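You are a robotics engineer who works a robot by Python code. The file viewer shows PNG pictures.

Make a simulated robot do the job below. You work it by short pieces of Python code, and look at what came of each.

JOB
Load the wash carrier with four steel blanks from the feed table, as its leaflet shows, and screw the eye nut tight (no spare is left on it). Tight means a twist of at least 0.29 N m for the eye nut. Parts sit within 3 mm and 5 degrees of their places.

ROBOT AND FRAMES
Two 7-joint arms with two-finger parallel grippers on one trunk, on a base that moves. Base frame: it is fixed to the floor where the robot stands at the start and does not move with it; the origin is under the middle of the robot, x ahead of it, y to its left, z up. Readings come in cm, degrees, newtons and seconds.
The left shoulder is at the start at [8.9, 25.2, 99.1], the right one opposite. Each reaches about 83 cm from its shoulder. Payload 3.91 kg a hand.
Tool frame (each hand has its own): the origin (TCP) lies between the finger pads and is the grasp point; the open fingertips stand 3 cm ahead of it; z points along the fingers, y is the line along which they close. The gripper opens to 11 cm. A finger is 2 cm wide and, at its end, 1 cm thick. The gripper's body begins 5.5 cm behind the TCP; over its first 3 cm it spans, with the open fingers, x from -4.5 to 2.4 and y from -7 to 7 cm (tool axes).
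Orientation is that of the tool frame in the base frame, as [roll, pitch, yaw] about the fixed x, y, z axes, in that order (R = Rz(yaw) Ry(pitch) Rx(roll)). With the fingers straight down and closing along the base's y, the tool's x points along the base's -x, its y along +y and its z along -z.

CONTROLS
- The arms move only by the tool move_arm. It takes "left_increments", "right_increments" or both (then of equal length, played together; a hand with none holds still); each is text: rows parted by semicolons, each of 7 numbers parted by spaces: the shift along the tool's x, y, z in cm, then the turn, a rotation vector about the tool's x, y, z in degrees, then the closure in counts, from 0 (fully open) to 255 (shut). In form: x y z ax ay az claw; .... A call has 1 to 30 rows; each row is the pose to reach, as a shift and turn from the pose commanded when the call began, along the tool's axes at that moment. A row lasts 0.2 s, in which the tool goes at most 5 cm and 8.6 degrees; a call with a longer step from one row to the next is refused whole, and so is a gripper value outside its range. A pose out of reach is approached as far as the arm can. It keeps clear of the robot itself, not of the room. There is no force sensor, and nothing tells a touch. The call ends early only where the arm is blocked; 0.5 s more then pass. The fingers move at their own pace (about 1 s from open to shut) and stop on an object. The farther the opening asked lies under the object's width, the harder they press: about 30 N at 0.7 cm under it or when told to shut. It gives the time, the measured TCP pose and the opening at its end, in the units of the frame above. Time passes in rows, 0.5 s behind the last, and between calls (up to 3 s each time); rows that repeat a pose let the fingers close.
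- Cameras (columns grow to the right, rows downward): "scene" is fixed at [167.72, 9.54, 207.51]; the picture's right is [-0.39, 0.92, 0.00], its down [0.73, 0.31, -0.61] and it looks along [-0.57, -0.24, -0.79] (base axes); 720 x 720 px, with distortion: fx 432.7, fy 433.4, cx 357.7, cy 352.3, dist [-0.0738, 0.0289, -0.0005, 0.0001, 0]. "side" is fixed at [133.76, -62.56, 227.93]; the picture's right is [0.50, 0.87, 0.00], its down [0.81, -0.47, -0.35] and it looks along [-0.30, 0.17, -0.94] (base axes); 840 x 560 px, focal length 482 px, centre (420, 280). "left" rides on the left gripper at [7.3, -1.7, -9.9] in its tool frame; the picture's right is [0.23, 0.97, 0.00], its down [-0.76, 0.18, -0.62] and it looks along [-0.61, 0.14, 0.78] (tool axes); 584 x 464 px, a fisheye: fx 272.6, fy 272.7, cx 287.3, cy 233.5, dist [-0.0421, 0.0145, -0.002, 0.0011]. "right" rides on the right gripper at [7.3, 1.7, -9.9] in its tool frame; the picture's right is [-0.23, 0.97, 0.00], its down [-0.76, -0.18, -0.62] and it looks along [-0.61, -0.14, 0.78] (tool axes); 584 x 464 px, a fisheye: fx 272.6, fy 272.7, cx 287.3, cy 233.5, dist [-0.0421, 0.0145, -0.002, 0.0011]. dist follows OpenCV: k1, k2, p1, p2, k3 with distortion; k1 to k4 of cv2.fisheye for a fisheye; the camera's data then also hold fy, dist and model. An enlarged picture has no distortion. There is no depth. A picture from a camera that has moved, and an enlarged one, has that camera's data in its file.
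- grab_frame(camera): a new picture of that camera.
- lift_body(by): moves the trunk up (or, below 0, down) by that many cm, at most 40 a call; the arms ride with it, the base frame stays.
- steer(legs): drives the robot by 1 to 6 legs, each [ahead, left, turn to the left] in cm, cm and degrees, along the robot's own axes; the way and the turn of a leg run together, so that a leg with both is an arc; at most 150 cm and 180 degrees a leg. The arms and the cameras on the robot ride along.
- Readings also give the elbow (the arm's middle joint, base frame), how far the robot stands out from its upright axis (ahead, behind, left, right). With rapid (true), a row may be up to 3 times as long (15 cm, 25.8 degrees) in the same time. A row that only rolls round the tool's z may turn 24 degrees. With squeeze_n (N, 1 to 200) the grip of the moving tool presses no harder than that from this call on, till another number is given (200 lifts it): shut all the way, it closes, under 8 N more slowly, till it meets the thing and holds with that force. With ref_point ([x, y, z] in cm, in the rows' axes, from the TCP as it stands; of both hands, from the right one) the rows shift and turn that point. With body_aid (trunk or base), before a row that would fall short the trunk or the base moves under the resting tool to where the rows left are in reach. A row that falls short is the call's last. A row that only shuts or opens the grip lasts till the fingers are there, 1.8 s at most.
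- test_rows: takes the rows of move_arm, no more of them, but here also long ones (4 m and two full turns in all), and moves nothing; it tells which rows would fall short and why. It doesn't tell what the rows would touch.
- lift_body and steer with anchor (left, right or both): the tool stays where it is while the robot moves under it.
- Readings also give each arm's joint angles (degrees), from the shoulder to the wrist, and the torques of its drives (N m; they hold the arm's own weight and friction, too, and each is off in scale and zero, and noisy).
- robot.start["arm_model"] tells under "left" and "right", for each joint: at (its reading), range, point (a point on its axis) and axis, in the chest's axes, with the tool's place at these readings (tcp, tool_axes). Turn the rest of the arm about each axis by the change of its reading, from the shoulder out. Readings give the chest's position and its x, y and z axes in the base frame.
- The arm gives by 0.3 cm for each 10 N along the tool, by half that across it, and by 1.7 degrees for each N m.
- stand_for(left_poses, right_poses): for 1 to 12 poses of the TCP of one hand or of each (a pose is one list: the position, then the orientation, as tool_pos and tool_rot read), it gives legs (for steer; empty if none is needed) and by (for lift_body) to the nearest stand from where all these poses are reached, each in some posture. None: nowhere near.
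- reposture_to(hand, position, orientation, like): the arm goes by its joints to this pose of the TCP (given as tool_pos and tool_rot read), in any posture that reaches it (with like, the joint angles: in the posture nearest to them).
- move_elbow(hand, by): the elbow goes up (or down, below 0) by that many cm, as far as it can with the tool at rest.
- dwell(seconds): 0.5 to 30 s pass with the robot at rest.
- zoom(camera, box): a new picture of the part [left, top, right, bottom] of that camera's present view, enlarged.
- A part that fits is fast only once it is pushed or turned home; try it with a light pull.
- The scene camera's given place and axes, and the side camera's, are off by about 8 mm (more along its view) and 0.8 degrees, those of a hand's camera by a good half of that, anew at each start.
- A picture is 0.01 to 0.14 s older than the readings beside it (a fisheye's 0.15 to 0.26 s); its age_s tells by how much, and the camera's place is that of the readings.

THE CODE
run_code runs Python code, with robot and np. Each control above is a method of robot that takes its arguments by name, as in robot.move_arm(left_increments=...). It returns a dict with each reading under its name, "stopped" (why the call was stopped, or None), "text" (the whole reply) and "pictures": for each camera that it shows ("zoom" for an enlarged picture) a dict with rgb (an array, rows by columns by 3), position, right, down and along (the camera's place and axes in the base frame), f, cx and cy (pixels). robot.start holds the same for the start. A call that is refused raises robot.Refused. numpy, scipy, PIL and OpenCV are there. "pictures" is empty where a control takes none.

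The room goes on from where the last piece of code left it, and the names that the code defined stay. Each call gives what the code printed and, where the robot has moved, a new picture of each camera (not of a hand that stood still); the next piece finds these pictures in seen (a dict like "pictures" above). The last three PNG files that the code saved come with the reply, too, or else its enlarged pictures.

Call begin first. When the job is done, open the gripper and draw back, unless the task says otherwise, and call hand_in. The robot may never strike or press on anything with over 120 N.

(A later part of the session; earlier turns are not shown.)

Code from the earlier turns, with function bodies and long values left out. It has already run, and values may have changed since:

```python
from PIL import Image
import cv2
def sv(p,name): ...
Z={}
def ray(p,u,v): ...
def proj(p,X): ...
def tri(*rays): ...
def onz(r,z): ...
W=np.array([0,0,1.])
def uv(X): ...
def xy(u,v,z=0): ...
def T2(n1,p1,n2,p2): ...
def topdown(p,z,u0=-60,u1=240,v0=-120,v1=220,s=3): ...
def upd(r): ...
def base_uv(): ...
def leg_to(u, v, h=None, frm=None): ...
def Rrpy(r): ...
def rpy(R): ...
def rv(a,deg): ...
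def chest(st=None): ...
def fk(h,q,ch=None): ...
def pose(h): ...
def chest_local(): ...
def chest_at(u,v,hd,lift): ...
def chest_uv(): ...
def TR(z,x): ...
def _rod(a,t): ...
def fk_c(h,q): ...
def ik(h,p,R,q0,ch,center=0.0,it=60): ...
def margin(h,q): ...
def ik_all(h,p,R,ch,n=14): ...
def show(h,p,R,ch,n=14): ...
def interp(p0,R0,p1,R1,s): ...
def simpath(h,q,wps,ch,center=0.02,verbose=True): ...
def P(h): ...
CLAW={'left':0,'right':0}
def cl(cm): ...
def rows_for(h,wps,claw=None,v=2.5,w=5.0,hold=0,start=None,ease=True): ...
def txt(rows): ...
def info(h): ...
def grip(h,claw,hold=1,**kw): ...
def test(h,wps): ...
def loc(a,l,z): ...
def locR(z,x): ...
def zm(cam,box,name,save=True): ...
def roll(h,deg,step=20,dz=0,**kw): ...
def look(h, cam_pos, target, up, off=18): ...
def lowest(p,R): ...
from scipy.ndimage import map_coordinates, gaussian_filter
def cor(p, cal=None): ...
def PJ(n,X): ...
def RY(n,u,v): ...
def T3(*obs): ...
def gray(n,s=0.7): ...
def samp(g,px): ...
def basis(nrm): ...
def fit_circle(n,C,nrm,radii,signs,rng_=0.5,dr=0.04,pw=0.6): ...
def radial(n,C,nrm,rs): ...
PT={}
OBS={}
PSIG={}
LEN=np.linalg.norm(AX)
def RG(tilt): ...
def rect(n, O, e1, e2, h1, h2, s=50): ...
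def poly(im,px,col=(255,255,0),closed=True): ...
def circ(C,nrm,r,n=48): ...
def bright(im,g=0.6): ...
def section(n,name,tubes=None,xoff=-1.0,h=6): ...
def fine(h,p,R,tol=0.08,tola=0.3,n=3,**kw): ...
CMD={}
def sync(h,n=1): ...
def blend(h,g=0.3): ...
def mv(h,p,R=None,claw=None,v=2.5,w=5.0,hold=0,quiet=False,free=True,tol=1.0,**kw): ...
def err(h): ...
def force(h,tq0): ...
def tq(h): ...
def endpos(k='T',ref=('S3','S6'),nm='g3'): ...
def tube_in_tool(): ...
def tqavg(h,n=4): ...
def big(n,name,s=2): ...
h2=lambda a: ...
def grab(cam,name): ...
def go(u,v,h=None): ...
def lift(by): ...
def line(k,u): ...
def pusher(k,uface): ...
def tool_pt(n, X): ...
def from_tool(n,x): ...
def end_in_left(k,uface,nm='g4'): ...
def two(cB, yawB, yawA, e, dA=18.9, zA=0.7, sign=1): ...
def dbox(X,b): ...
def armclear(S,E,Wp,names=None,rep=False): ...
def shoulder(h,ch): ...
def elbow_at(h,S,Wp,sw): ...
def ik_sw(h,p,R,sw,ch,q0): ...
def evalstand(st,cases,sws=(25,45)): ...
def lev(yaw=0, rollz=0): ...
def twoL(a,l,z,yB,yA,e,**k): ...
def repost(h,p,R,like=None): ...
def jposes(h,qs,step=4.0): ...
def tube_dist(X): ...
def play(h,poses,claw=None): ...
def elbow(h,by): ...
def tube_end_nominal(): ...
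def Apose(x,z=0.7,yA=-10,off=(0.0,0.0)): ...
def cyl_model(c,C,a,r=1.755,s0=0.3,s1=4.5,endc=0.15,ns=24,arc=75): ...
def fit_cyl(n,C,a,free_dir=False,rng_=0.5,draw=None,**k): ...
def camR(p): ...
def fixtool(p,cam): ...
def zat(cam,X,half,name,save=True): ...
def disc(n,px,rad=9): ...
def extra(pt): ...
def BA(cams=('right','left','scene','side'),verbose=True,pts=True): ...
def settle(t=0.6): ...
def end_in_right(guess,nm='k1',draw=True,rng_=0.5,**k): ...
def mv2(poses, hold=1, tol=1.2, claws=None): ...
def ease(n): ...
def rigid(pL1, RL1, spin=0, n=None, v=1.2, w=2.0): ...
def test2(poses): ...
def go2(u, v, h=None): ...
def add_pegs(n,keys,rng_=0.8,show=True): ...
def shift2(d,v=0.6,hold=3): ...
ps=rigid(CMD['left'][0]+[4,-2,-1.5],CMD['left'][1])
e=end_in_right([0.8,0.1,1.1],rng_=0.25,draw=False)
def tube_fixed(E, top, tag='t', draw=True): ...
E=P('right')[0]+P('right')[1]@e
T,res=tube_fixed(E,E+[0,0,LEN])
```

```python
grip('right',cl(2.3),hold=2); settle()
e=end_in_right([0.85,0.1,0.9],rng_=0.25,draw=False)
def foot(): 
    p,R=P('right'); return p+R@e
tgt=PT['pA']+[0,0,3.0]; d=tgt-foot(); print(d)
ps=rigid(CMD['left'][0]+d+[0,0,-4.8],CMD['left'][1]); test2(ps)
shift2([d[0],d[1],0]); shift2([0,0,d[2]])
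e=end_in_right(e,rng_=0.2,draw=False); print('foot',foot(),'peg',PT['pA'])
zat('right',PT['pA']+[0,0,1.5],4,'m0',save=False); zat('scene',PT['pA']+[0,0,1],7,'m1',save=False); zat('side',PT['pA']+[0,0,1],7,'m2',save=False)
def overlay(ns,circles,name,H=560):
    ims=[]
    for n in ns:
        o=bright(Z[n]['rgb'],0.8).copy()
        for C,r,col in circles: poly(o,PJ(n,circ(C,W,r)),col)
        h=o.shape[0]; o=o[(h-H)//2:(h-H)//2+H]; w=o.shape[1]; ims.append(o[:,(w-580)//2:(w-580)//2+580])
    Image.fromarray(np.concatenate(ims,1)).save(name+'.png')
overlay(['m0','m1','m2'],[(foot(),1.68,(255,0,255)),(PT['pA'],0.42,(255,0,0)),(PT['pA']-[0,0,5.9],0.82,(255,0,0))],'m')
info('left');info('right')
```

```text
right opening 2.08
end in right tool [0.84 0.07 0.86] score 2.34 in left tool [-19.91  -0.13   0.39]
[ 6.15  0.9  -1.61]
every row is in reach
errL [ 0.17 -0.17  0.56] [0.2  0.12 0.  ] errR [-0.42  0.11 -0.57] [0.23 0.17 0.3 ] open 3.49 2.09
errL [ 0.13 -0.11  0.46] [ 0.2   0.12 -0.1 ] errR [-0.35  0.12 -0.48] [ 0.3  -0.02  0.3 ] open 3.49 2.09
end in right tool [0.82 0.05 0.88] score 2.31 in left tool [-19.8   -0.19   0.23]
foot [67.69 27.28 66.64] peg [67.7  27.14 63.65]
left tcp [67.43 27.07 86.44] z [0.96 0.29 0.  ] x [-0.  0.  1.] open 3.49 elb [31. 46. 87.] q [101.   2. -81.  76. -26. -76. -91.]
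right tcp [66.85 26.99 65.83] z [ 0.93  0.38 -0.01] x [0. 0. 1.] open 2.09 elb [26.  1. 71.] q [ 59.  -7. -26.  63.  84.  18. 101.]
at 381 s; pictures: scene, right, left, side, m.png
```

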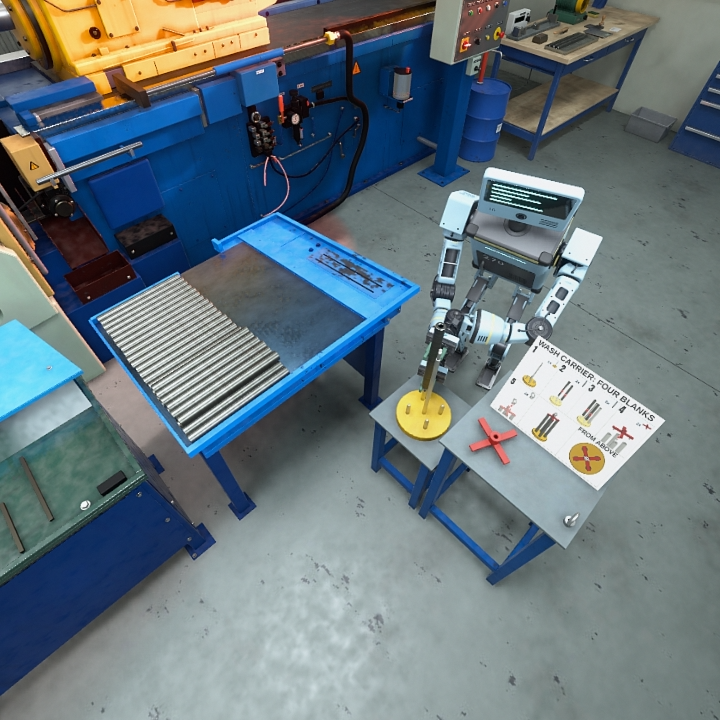

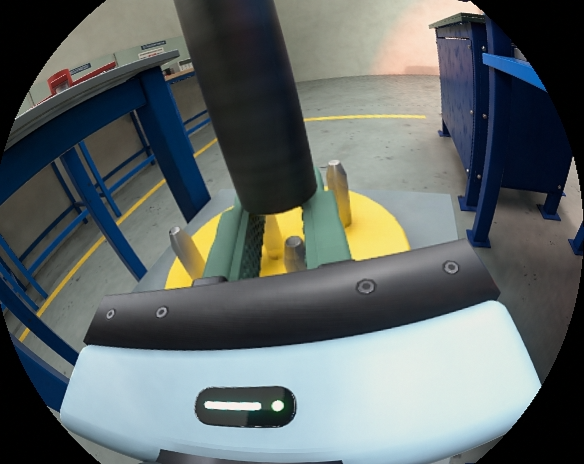

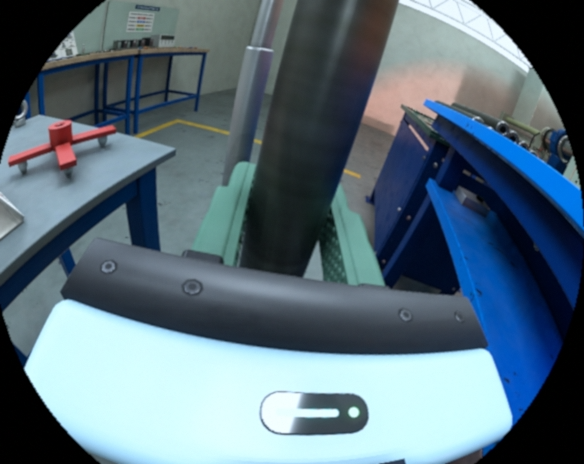

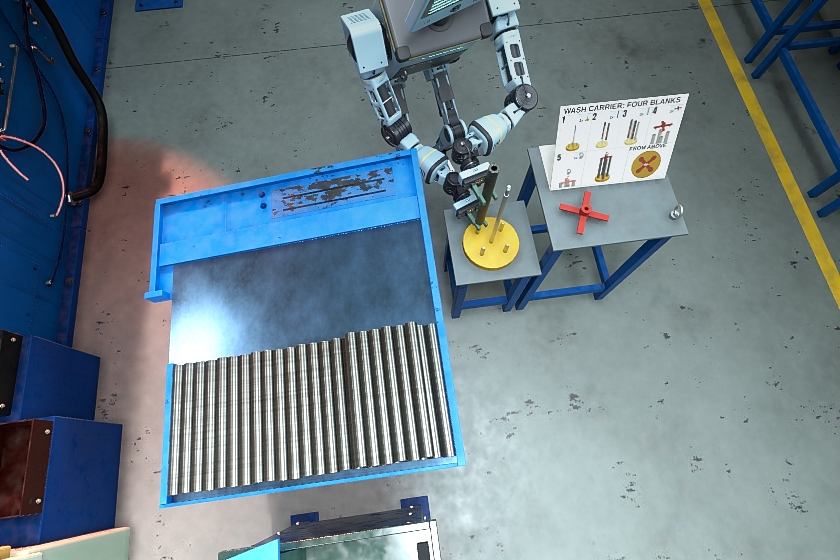

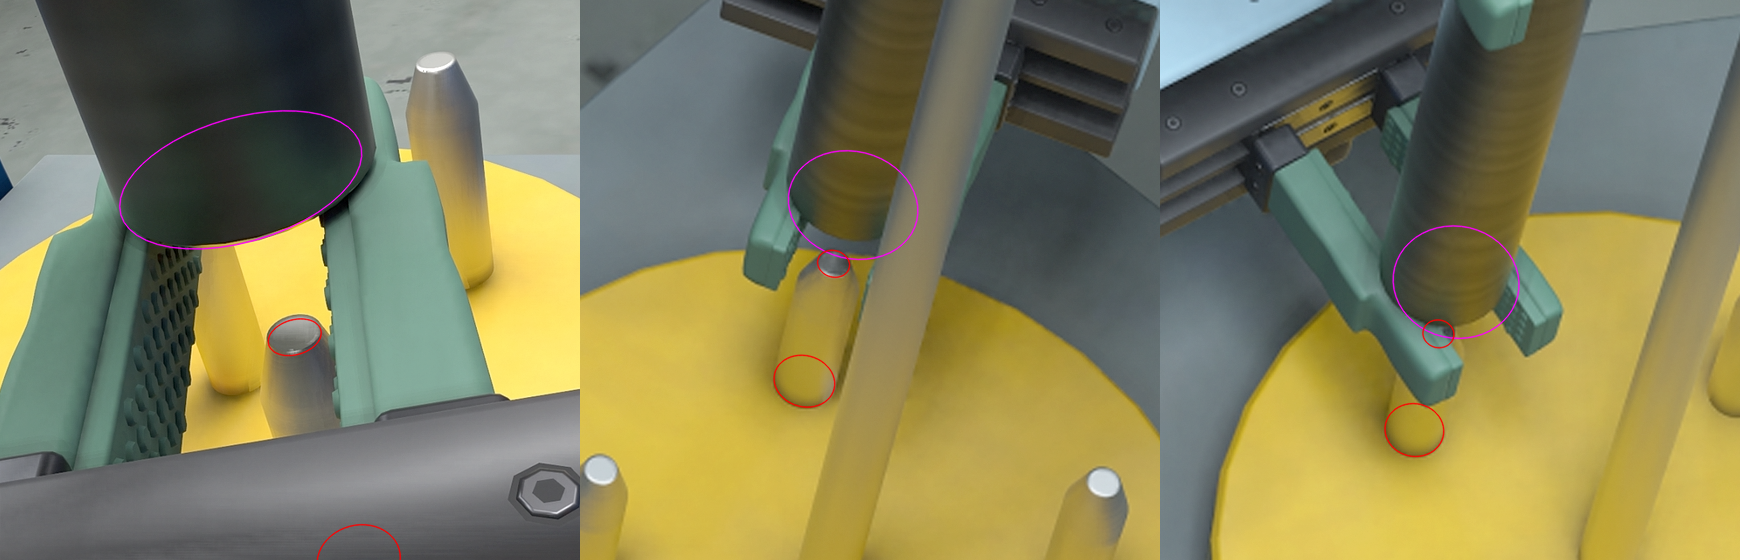

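```python
def foot_vs_peg(k,cams=('m1','m2'),nr='m0',rng_=0.7):
    F0=foot(); rays=[]; ims=[]
    for n in cams:
        c=cor(Z[n]); d=F0-c['position']; d/=np.linalg.norm(d)
        C,a,s=fit_cyl(n,F0,W,rng_=rng_,s0=0.8,s1=4.5,arc=60,draw='tmp'); rays.append((c['position'],(C-c['position'])/np.linalg.norm(C-c['position'])))
        o=np.array(Image.open('tmp.png')); h,w=o.shape[:2]; ims.append(o[(h-560)//2:(h-560)//2+560,(w-580)//2:(w-580)//2+580])
    px,C,s=fit_circle(nr,PT[k],W,[0.44],[0],0.5,dr=0.04); o,d=RY(nr,*px)
    im=bright(Z[nr]['rgb'],0.8).copy(); poly(im,PJ(nr,circ(C,W,0.44)),(255,0,0)); ims.append(im[12:572,2:582])
    Fr=from_tool(nr,e)
    rays.append((PT[k]+(Fr-o),-d))   # foot positions that fit the hand camera's ray to the peg
    F,res=tri(*rays); Image.fromarray(np.concatenate(ims,1)).save('m.png')
    print('foot - peg tip',F-PT[k],res,' (by the readings',F0-PT[k],')'); return F-PT[k]
off=foot_vs_peg('pA')
```

```text
foot - peg tip [-0.15 -0.21  3.08] [0.24, 0.12, 0.13]  (by the readings [-0.01  0.13  2.99] )
at 381 s; pictures: tmp.png, m.png
```

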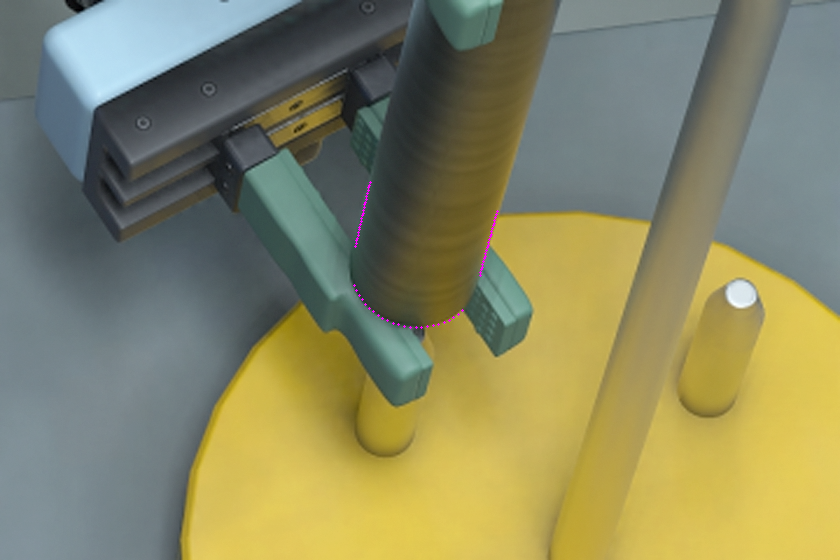

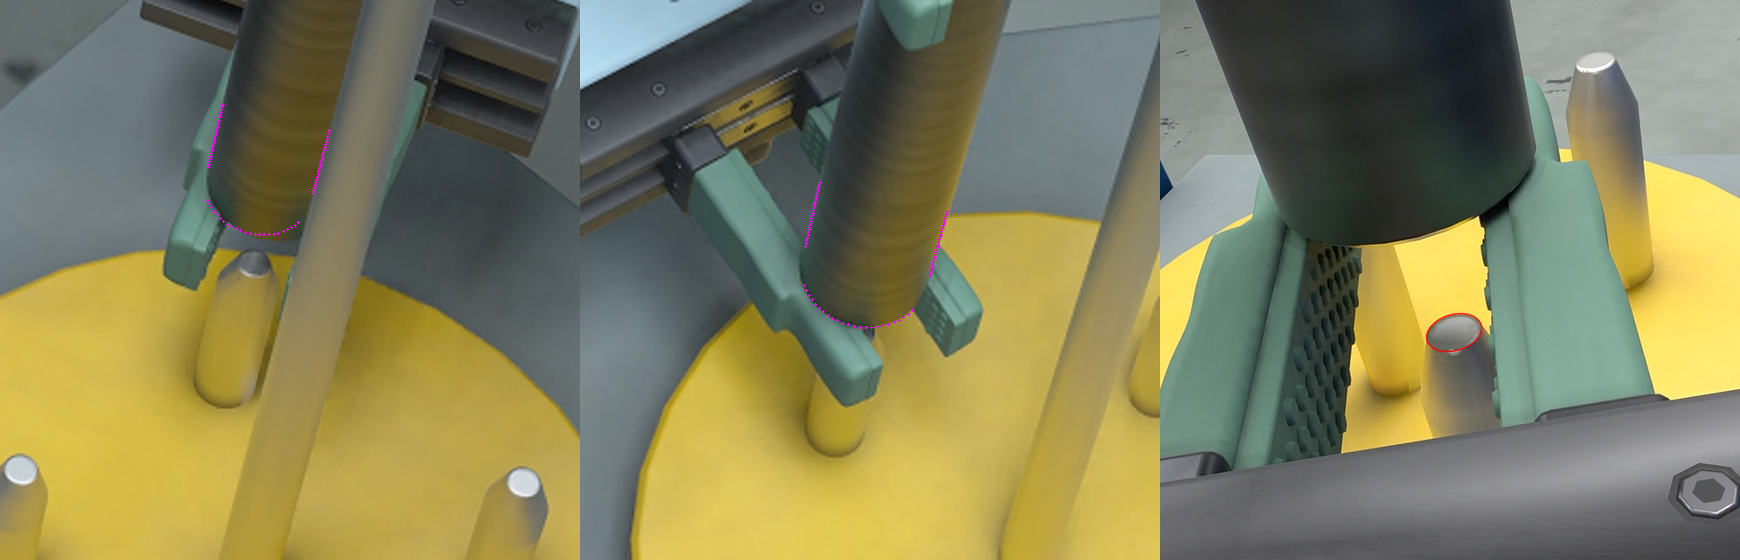

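```python
import os
off=foot_vs_peg('pA',cams=('m2',))
shift2([-off[0],-off[1],0],v=0.1,hold=1)
tR0=tqavg('right')
shift2([0,0,-(off[2]-1.4)],v=0.3); print('F',force('right',tR0))
def check(k,cams=('m2',)):
    global e
    e=end_in_right(e,rng_=0.2,draw=False)
    zat('right',PT[k]+[0,0,1.0],4,'m0',save=False); zat('scene',PT[k]+[0,0,1],7,'m1',save=False); zat('side',PT[k]+[0,0,1],7,'m2',save=False)
    r=foot_vs_peg(k,cams=cams,rng_=0.5); os.remove('tmp.png'); return r
off=check('pA')
```

```text
foot - peg tip [-0.26 -0.14  3.1 ] [0.01, 0.01]  (by the readings [-0.01  0.13  2.99] )
errL [ 0.08 -0.21  0.48] [0.29 0.2  0.1 ] errR [-0.41 -0.07 -0.46] [0.31 0.29 0.2 ] open 3.49 2.11
errL [ 0.09 -0.2   0.46] [0.2  0.22 0.1 ] errR [-0.28  0.08 -0.45] [0.23 0.06 0.3 ] open 3.49 2.11
F [ 1.13 -1.48  0.  ]
end in right tool [0.95 0.06 0.7 ] score 2.24 in left tool [-19.64  -0.16   0.21]
foot - peg tip [-0.04 -0.04  1.43] [0.0, 0.0]  (by the readings [0.17 0.16 1.46] )
at 386 s; pictures: scene, right, left, side, m.png
```

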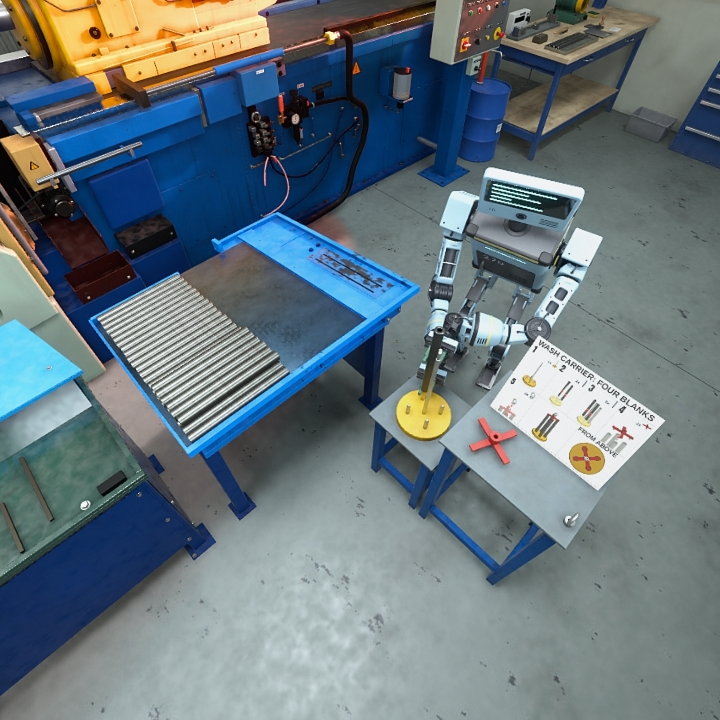

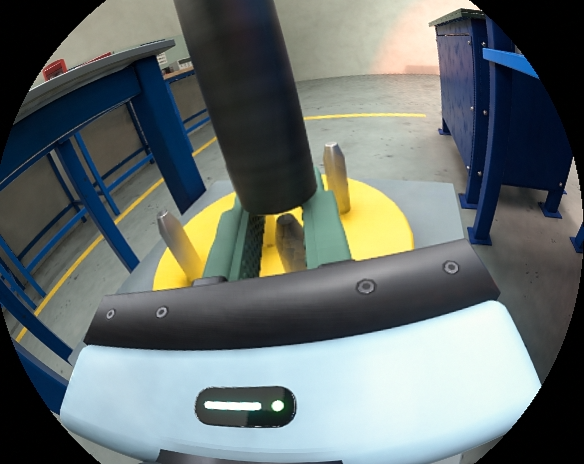

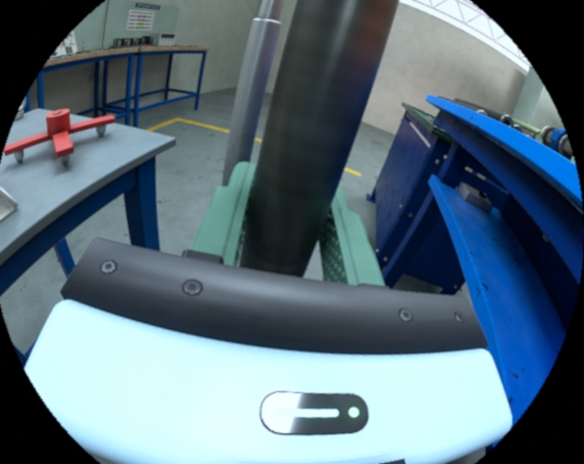

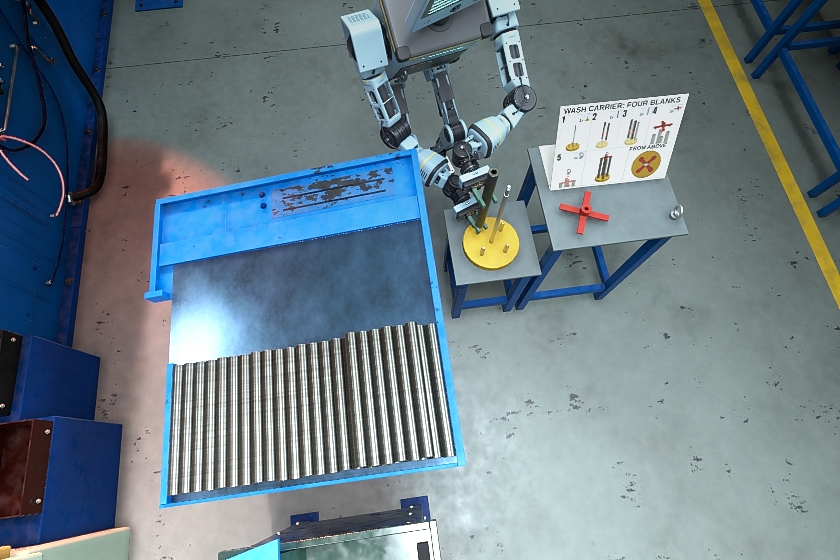

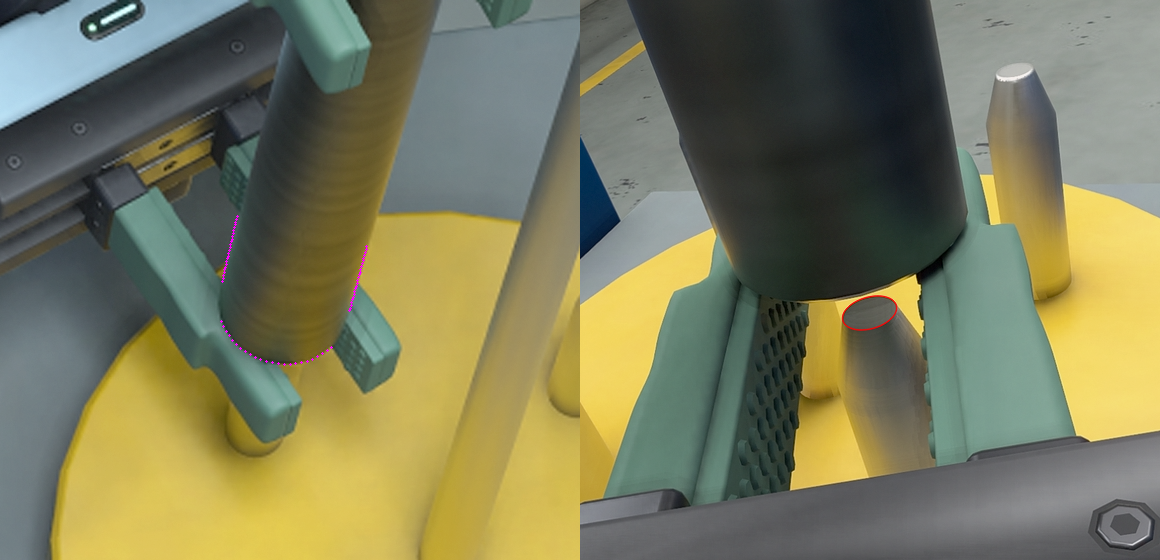

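```python
for i,dz in enumerate([1.2,0.5,0.5,0.5,0.5]):
    shift2([0,0,-dz],v=0.25,hold=2); F=force('right',tR0); print('  F',F,'tcp z',P('right')[0][2])
    if F[2]<-9: print('load left the fork'); break
e=end_in_right(e,rng_=0.25)
zat('scene',PT['pA']+[0,0,-2],10,'m1'); zat('side',PT['pA']+[0,0,-2],10,'m2')
```

```text
errL [ 0.13 -0.12  0.47] [0.27 0.2  0.  ] errR [-0.41  0.18 -0.55] [0.32 0.09 0.3 ] open 3.49 2.11
  F [ 5.38  0.31 -1.56] tcp z 62.86
errL [ 0.02 -0.13  0.22] [0.06 0.08 0.1 ] errR [-0.3   0.12 -0.61] [0.19 0.04 0.1 ] open 3.49 2.11
  F [ 1.67 -2.78  1.03] tcp z 62.3
errL [ 0.08 -0.11  0.37] [ 0.16  0.25 -0.  ] errR [-0.45  0.07 -0.53] [0.15 0.14 0.2 ] open 3.49 2.11
  F [ 1.34 -2.1  -0.29] tcp z 61.88
errL [-0.08 -0.24  0.43] [ 0.17  0.13 -0.2 ] errR [-0.29  0.05 -0.49] [ 0.28 -0.02  0.2 ] open 3.49 2.11
  F [ 3.07 -2.62 -0.82] tcp z 61.42
errL [-0.02 -0.13  0.39] [0.16 0.14 0.  ] errR [-0.24  0.08 -0.61] [0.19 0.04 0.2 ] open 3.49 2.11
  F [ 2.89 -2.27  0.  ] tcp z 60.8
end in right tool [0.99 0.07 0.66] score 2.22 in left tool [-19.7   -0.07   0.25]
at 392 s; pictures: scene, right, left, side, k1.png, m1.png, m2.png
```

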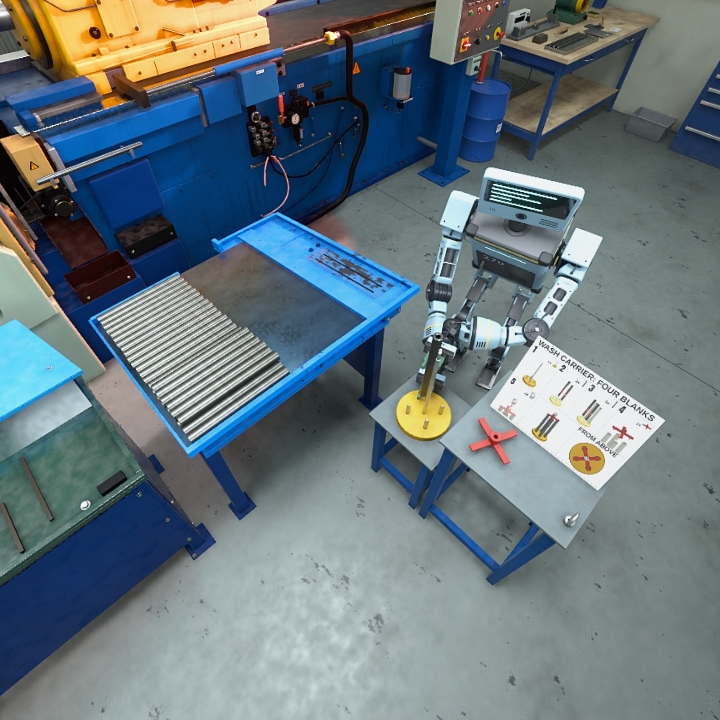

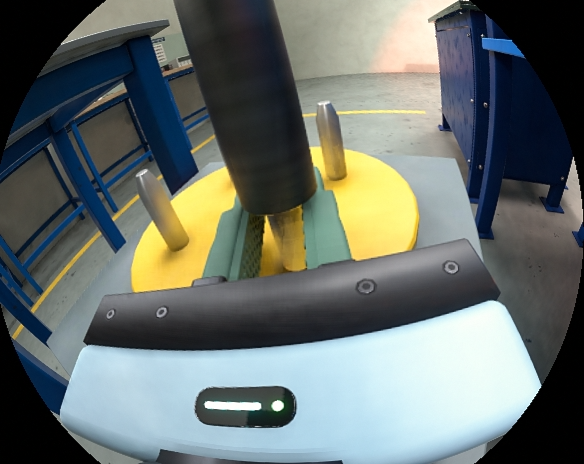

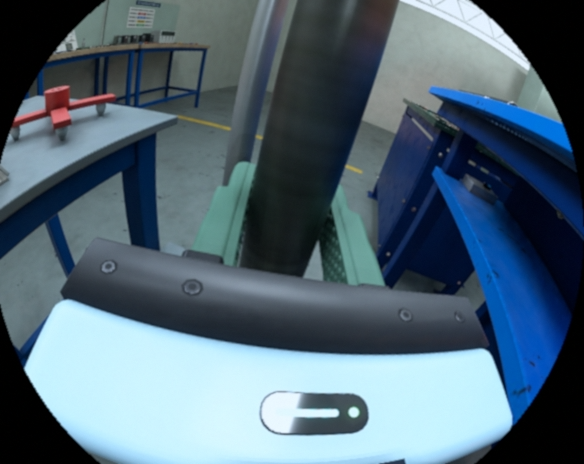

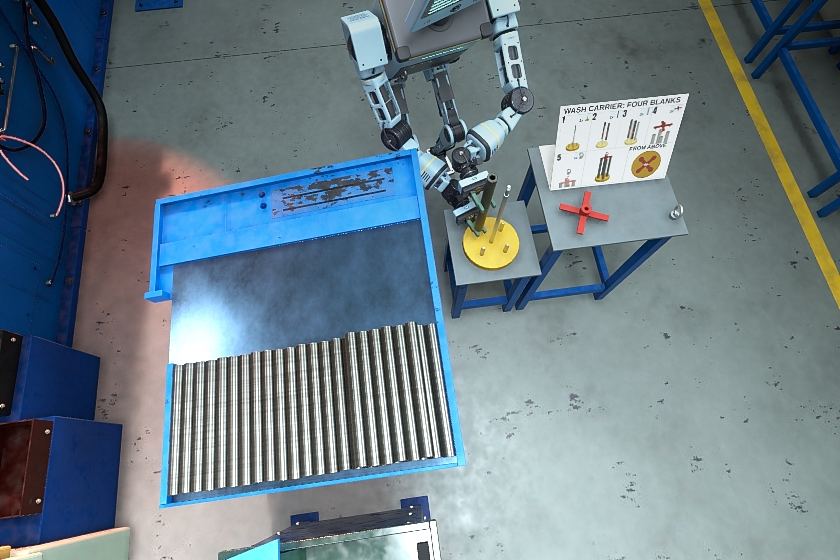

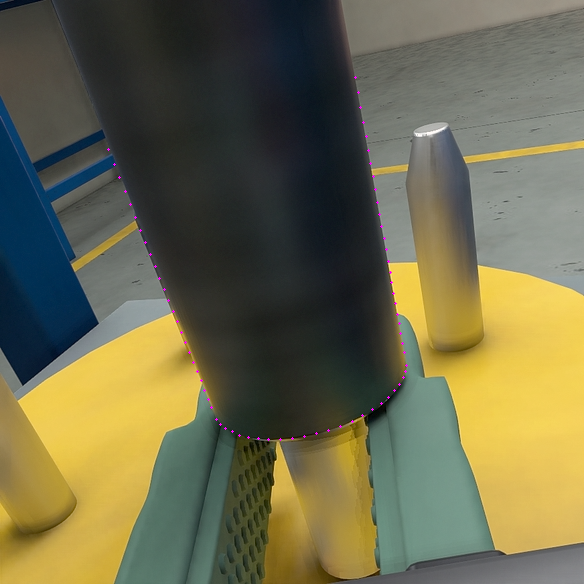

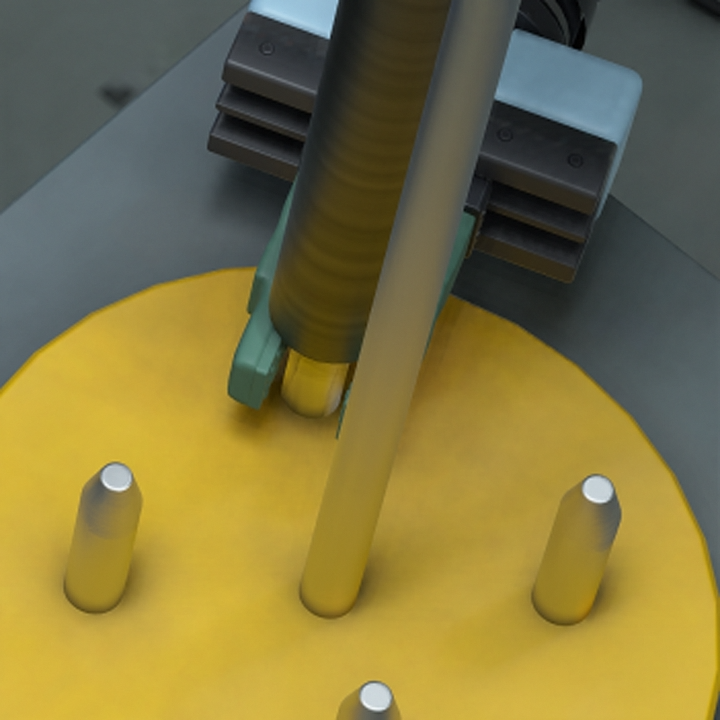

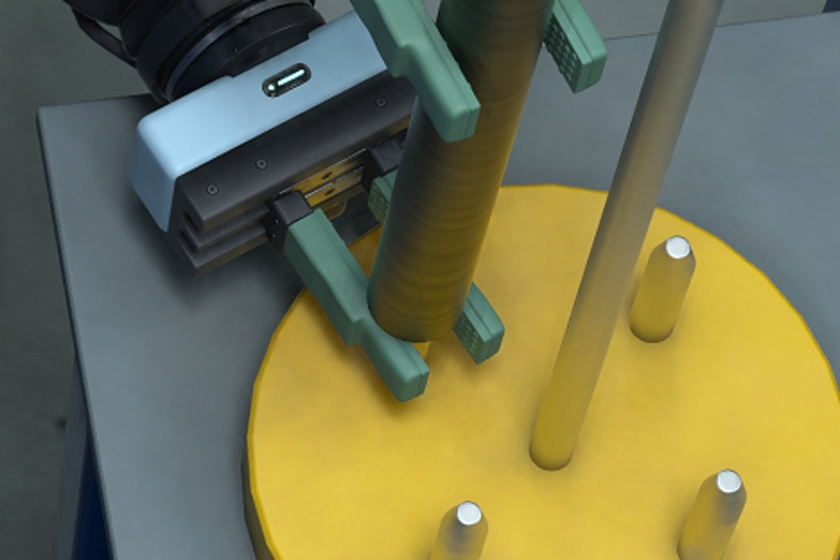

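```python
info('left');info('right');print(CLAW, base_uv())
```

```text
left tcp [67.54 27.18 81.48] z [0.96 0.29 0.  ] x [-0.  0.  1.] open 3.49 elb [30. 46. 85.] q [ 98.   1. -84.  71. -30. -73. -86.]
right tcp [67.21 27.09 60.8 ] z [ 0.93  0.38 -0.01] x [0.01 0.   1.  ] open 2.11 elb [29. -0. 72.] q [ 65.  -4. -39.  47.  72.  28. 127.]
{'left': 255, 'right': 202} (np.float64(-2.1865866422526308), np.float64(14.607725314227482), 12.699999999999989)
at 392 s; pictures: none, as the robot has not moved
```

```python
zat('scene',PT['pA']+[0,0,2],14,'a1'); zat('side',PT['pA']+[0,0,2],14,'a2'); zat('right',PT['pA']+[0,0,-1],7,'a3')
print(e, foot(), CMD)
```

```text
[0.99 0.07 0.66] [67.86 27.27 61.78] {'left': (array([67.56, 27.31, 81.09]), array([[-0.01,  0.29,  0.96],
       [ 0.01, -0.96,  0.29],
       [ 1.  ,  0.01,  0.01]])), 'right': (array([67.46, 27.01, 61.41]), array([[ 0.01,  0.37,  0.93],
       [ 0.01, -0.93,  0.37],
       [ 1.  ,  0.  , -0.01]]))}
at 392 s; pictures: a1.png, a2.png, a3.png
```

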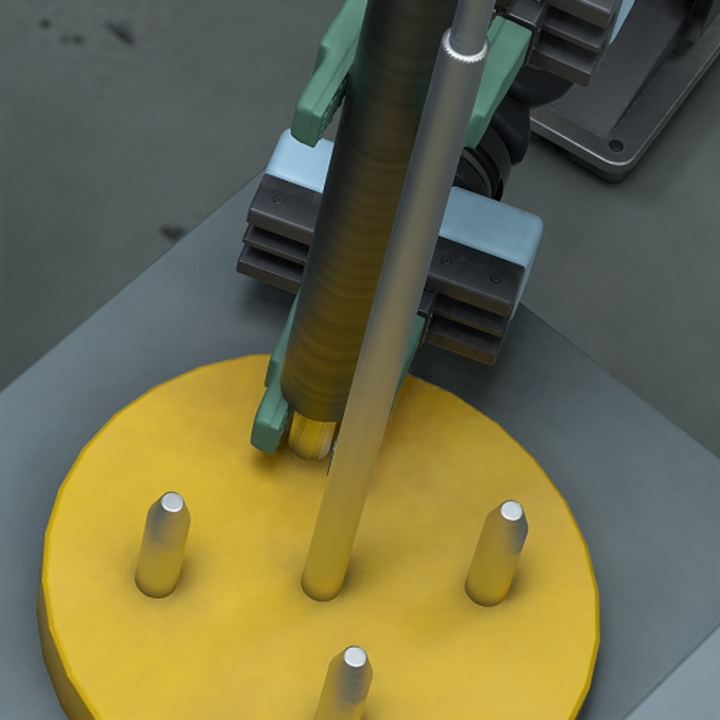

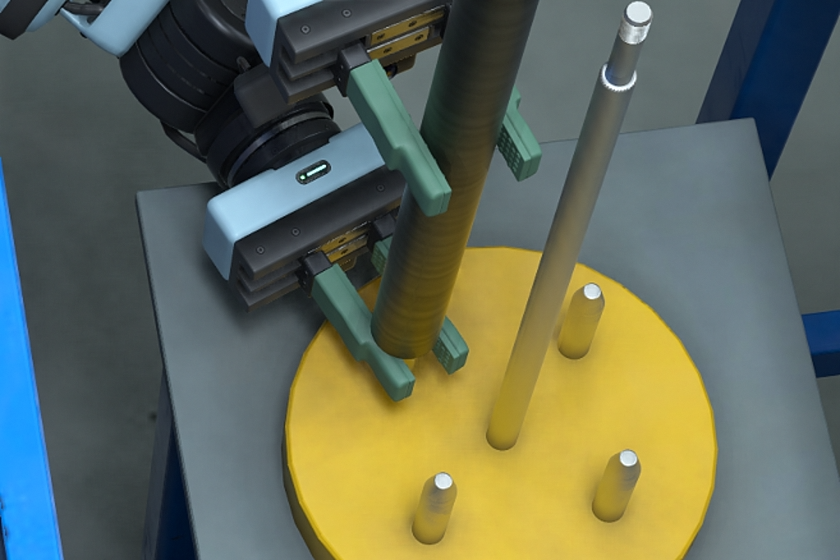

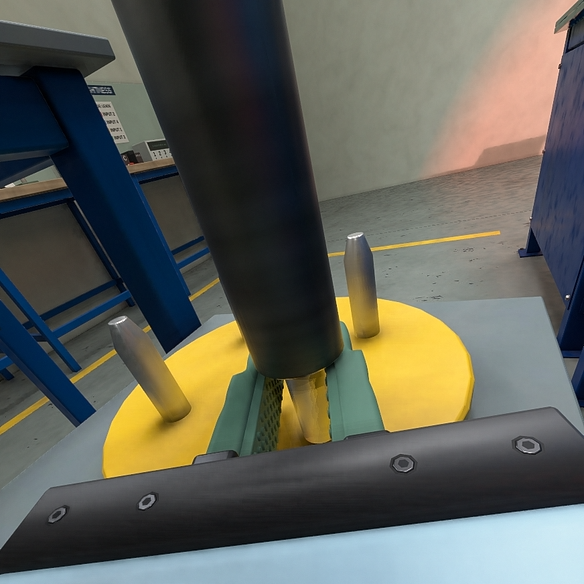

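```python
pR,RR=CMD['right']; pL,RL=CMD['left']
def pitchdown(R,deg):
    z=R[:,2]; a=np.cross(W,z); a/=np.linalg.norm(a); return rv(a,deg)@R
R1=pitchdown(RR,12); print(R1[:,2],R1[:,0])
c=pR+RR@np.array([1.0,0,0.66])
p1=c-R1@np.array([1.0,0,0.66]); p1[2]=pR[2]-0.8
print(p1)
print(test('right',[(p1,R1),(p1-5*np.array([RR[0,2],RR[1,2],0]),R1)]))
ps=[(interp(pL,RL,pL-[0,0,0.8],RL,s),interp(pR,RR,p1,R1,s)) for s in ease(12)]
mv2(ps,hold=3); info('left'); info('right')
p,R=P('right'); print('tip low edge',p+R@[-1,0,3],'block',p+R@[-4.5,0,-5.5])
zat('side',PT['pA']+[0,0,-3],9,'a2'); zat('right',PT['pA']+[0,0,-3],7,'a3'); zat('scene',PT['pA']+[0,0,-3],9,'a1')
```

```text
[ 0.91  0.37 -0.22] [0.2  0.08 0.98]
[67.28 26.94 60.61]
every row is in reach
{'stopped': None, 'text': 'every row is in reach', 'every row is in reach': '', 'pictures': {}}
errL [ 0.03 -0.11  0.5 ] [ 0.04 -0.03  0.  ] errR [-0.25  0.1  -0.47] [1.01 0.35 0.26] open 3.49 2.18
left tcp [67.59 27.2  80.79] z [0.96 0.29 0.01] x [-0.01  0.    1.  ] open 3.49 elb [30. 45. 85.] q [ 98.   1. -84.  70. -30. -73. -85.]
right tcp [67.03 27.03 60.14] z [ 0.9   0.37 -0.21] x [0.2  0.07 0.98] open 2.18 elb [26.  2. 72.] q [ 59. -11. -20.  56. 109.  14.  73.]
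tip low edge [69.53 28.08 58.52] block [61.15 24.67 56.92]
at 395 s; pictures: scene, right, left, side, a2.png, a3.png, a1.png
```

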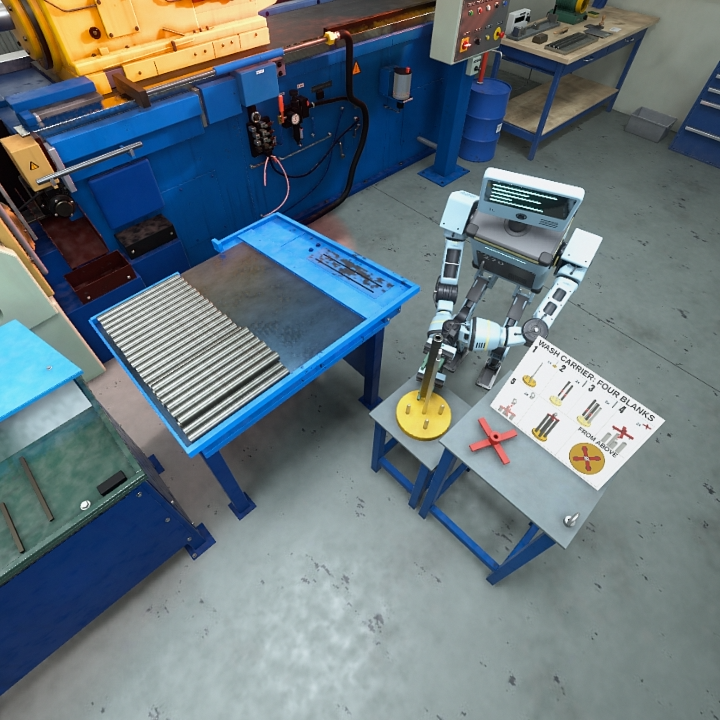

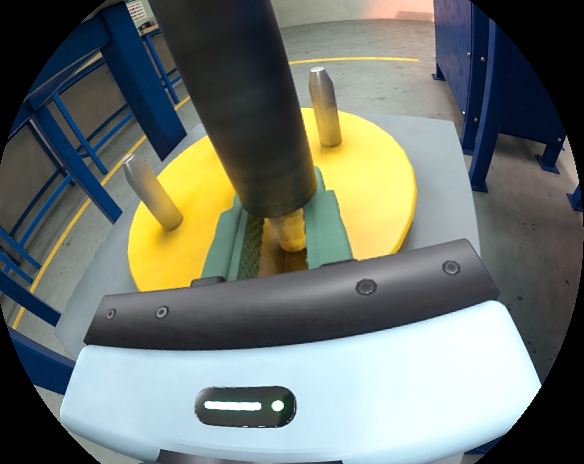

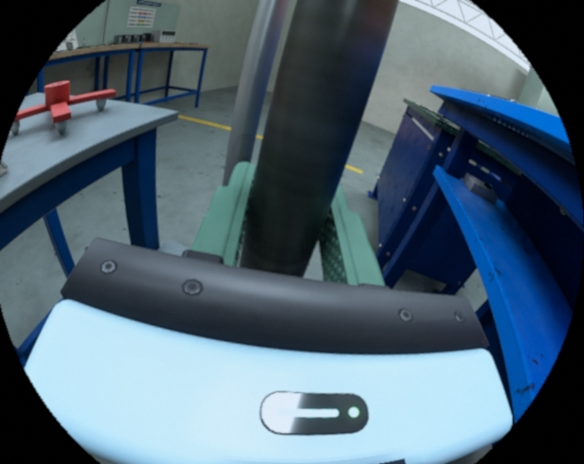

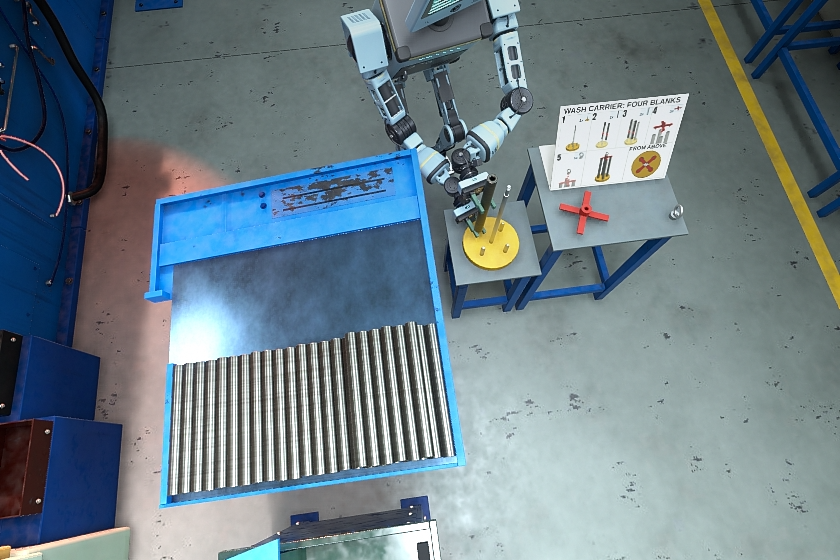

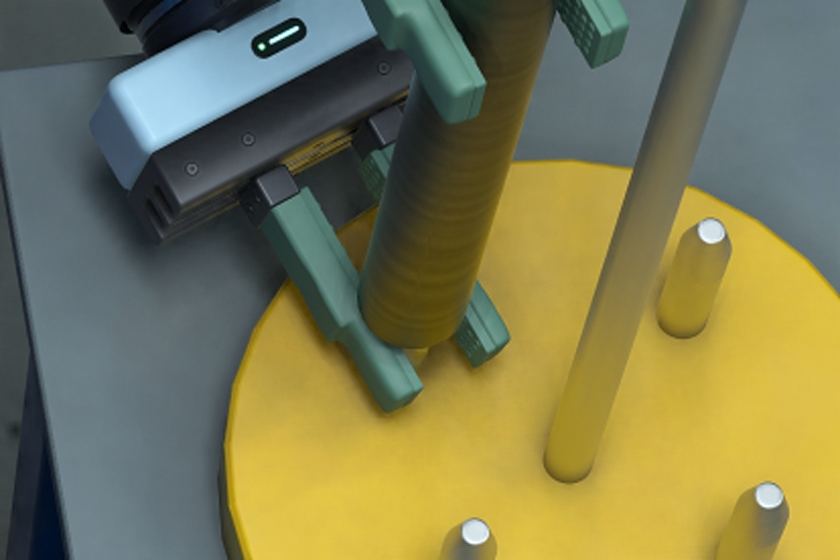

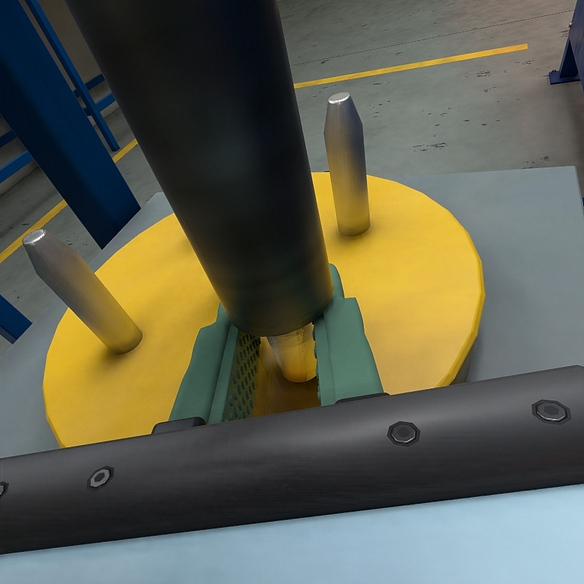

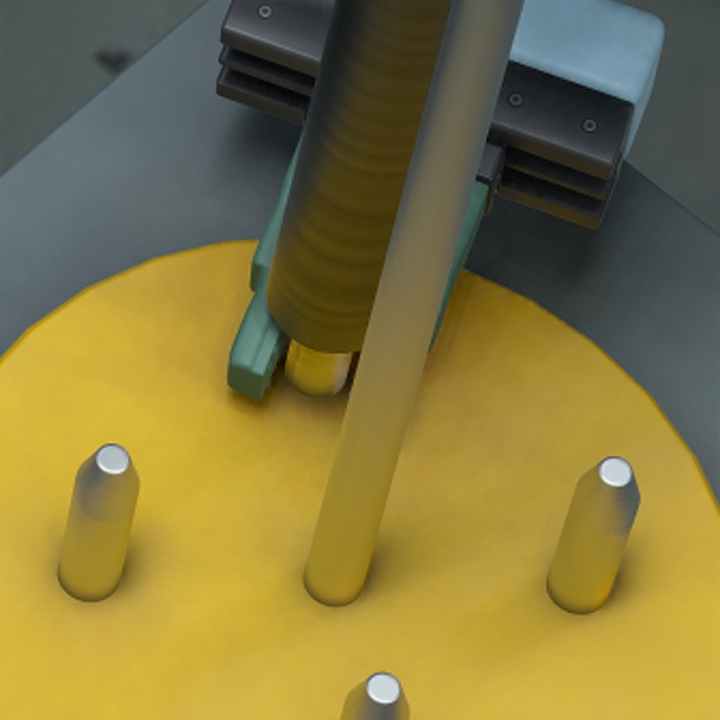

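```python
pR,RR=CMD['right']
mv('right',pR-[0,0,0.5],RR,v=0.25,hold=1,free=False)
grip('left',cl(4.0),hold=3)
pR,RR=CMD['right']; b=-np.array([RR[0,2],RR[1,2],0]); b/=np.linalg.norm(b)
mv('right',pR+b*5.0,RR,v=0.3,hold=3,free=False)
p,R=P('right'); print('tip low edge',p+R@[-1,0,3],'block',p+R@[-4.5,0,-5.5])
zat('side',PT['pA']+[0,0,-3],9,'a2'); zat('right',PT['pA']+[0,0,-3],7,'a3'); zat('scene',PT['pA']+[0,0,-3],9,'a1')
```

```text
right tcp [67.01 27.08 59.86] z [ 0.9   0.37 -0.21] x [0.2  0.07 0.98] open 2.21 elb [26.  3. 72.] q [ 59. -11. -20.  55. 104.  13.  77.]
left opening 3.95
right tcp [62.55 25.27 60.14] z [ 0.9   0.38 -0.21] x [0.2  0.08 0.98] open 2.26 elb [22. -1. 69.] q [ 51.  -6. -25.  70. 120.  18.  63.]
tip low edge [65.07 26.31 58.53] block [56.71 22.84 56.9 ]
at 403 s; pictures: scene, right, left, side, a2.png, a3.png, a1.png
```

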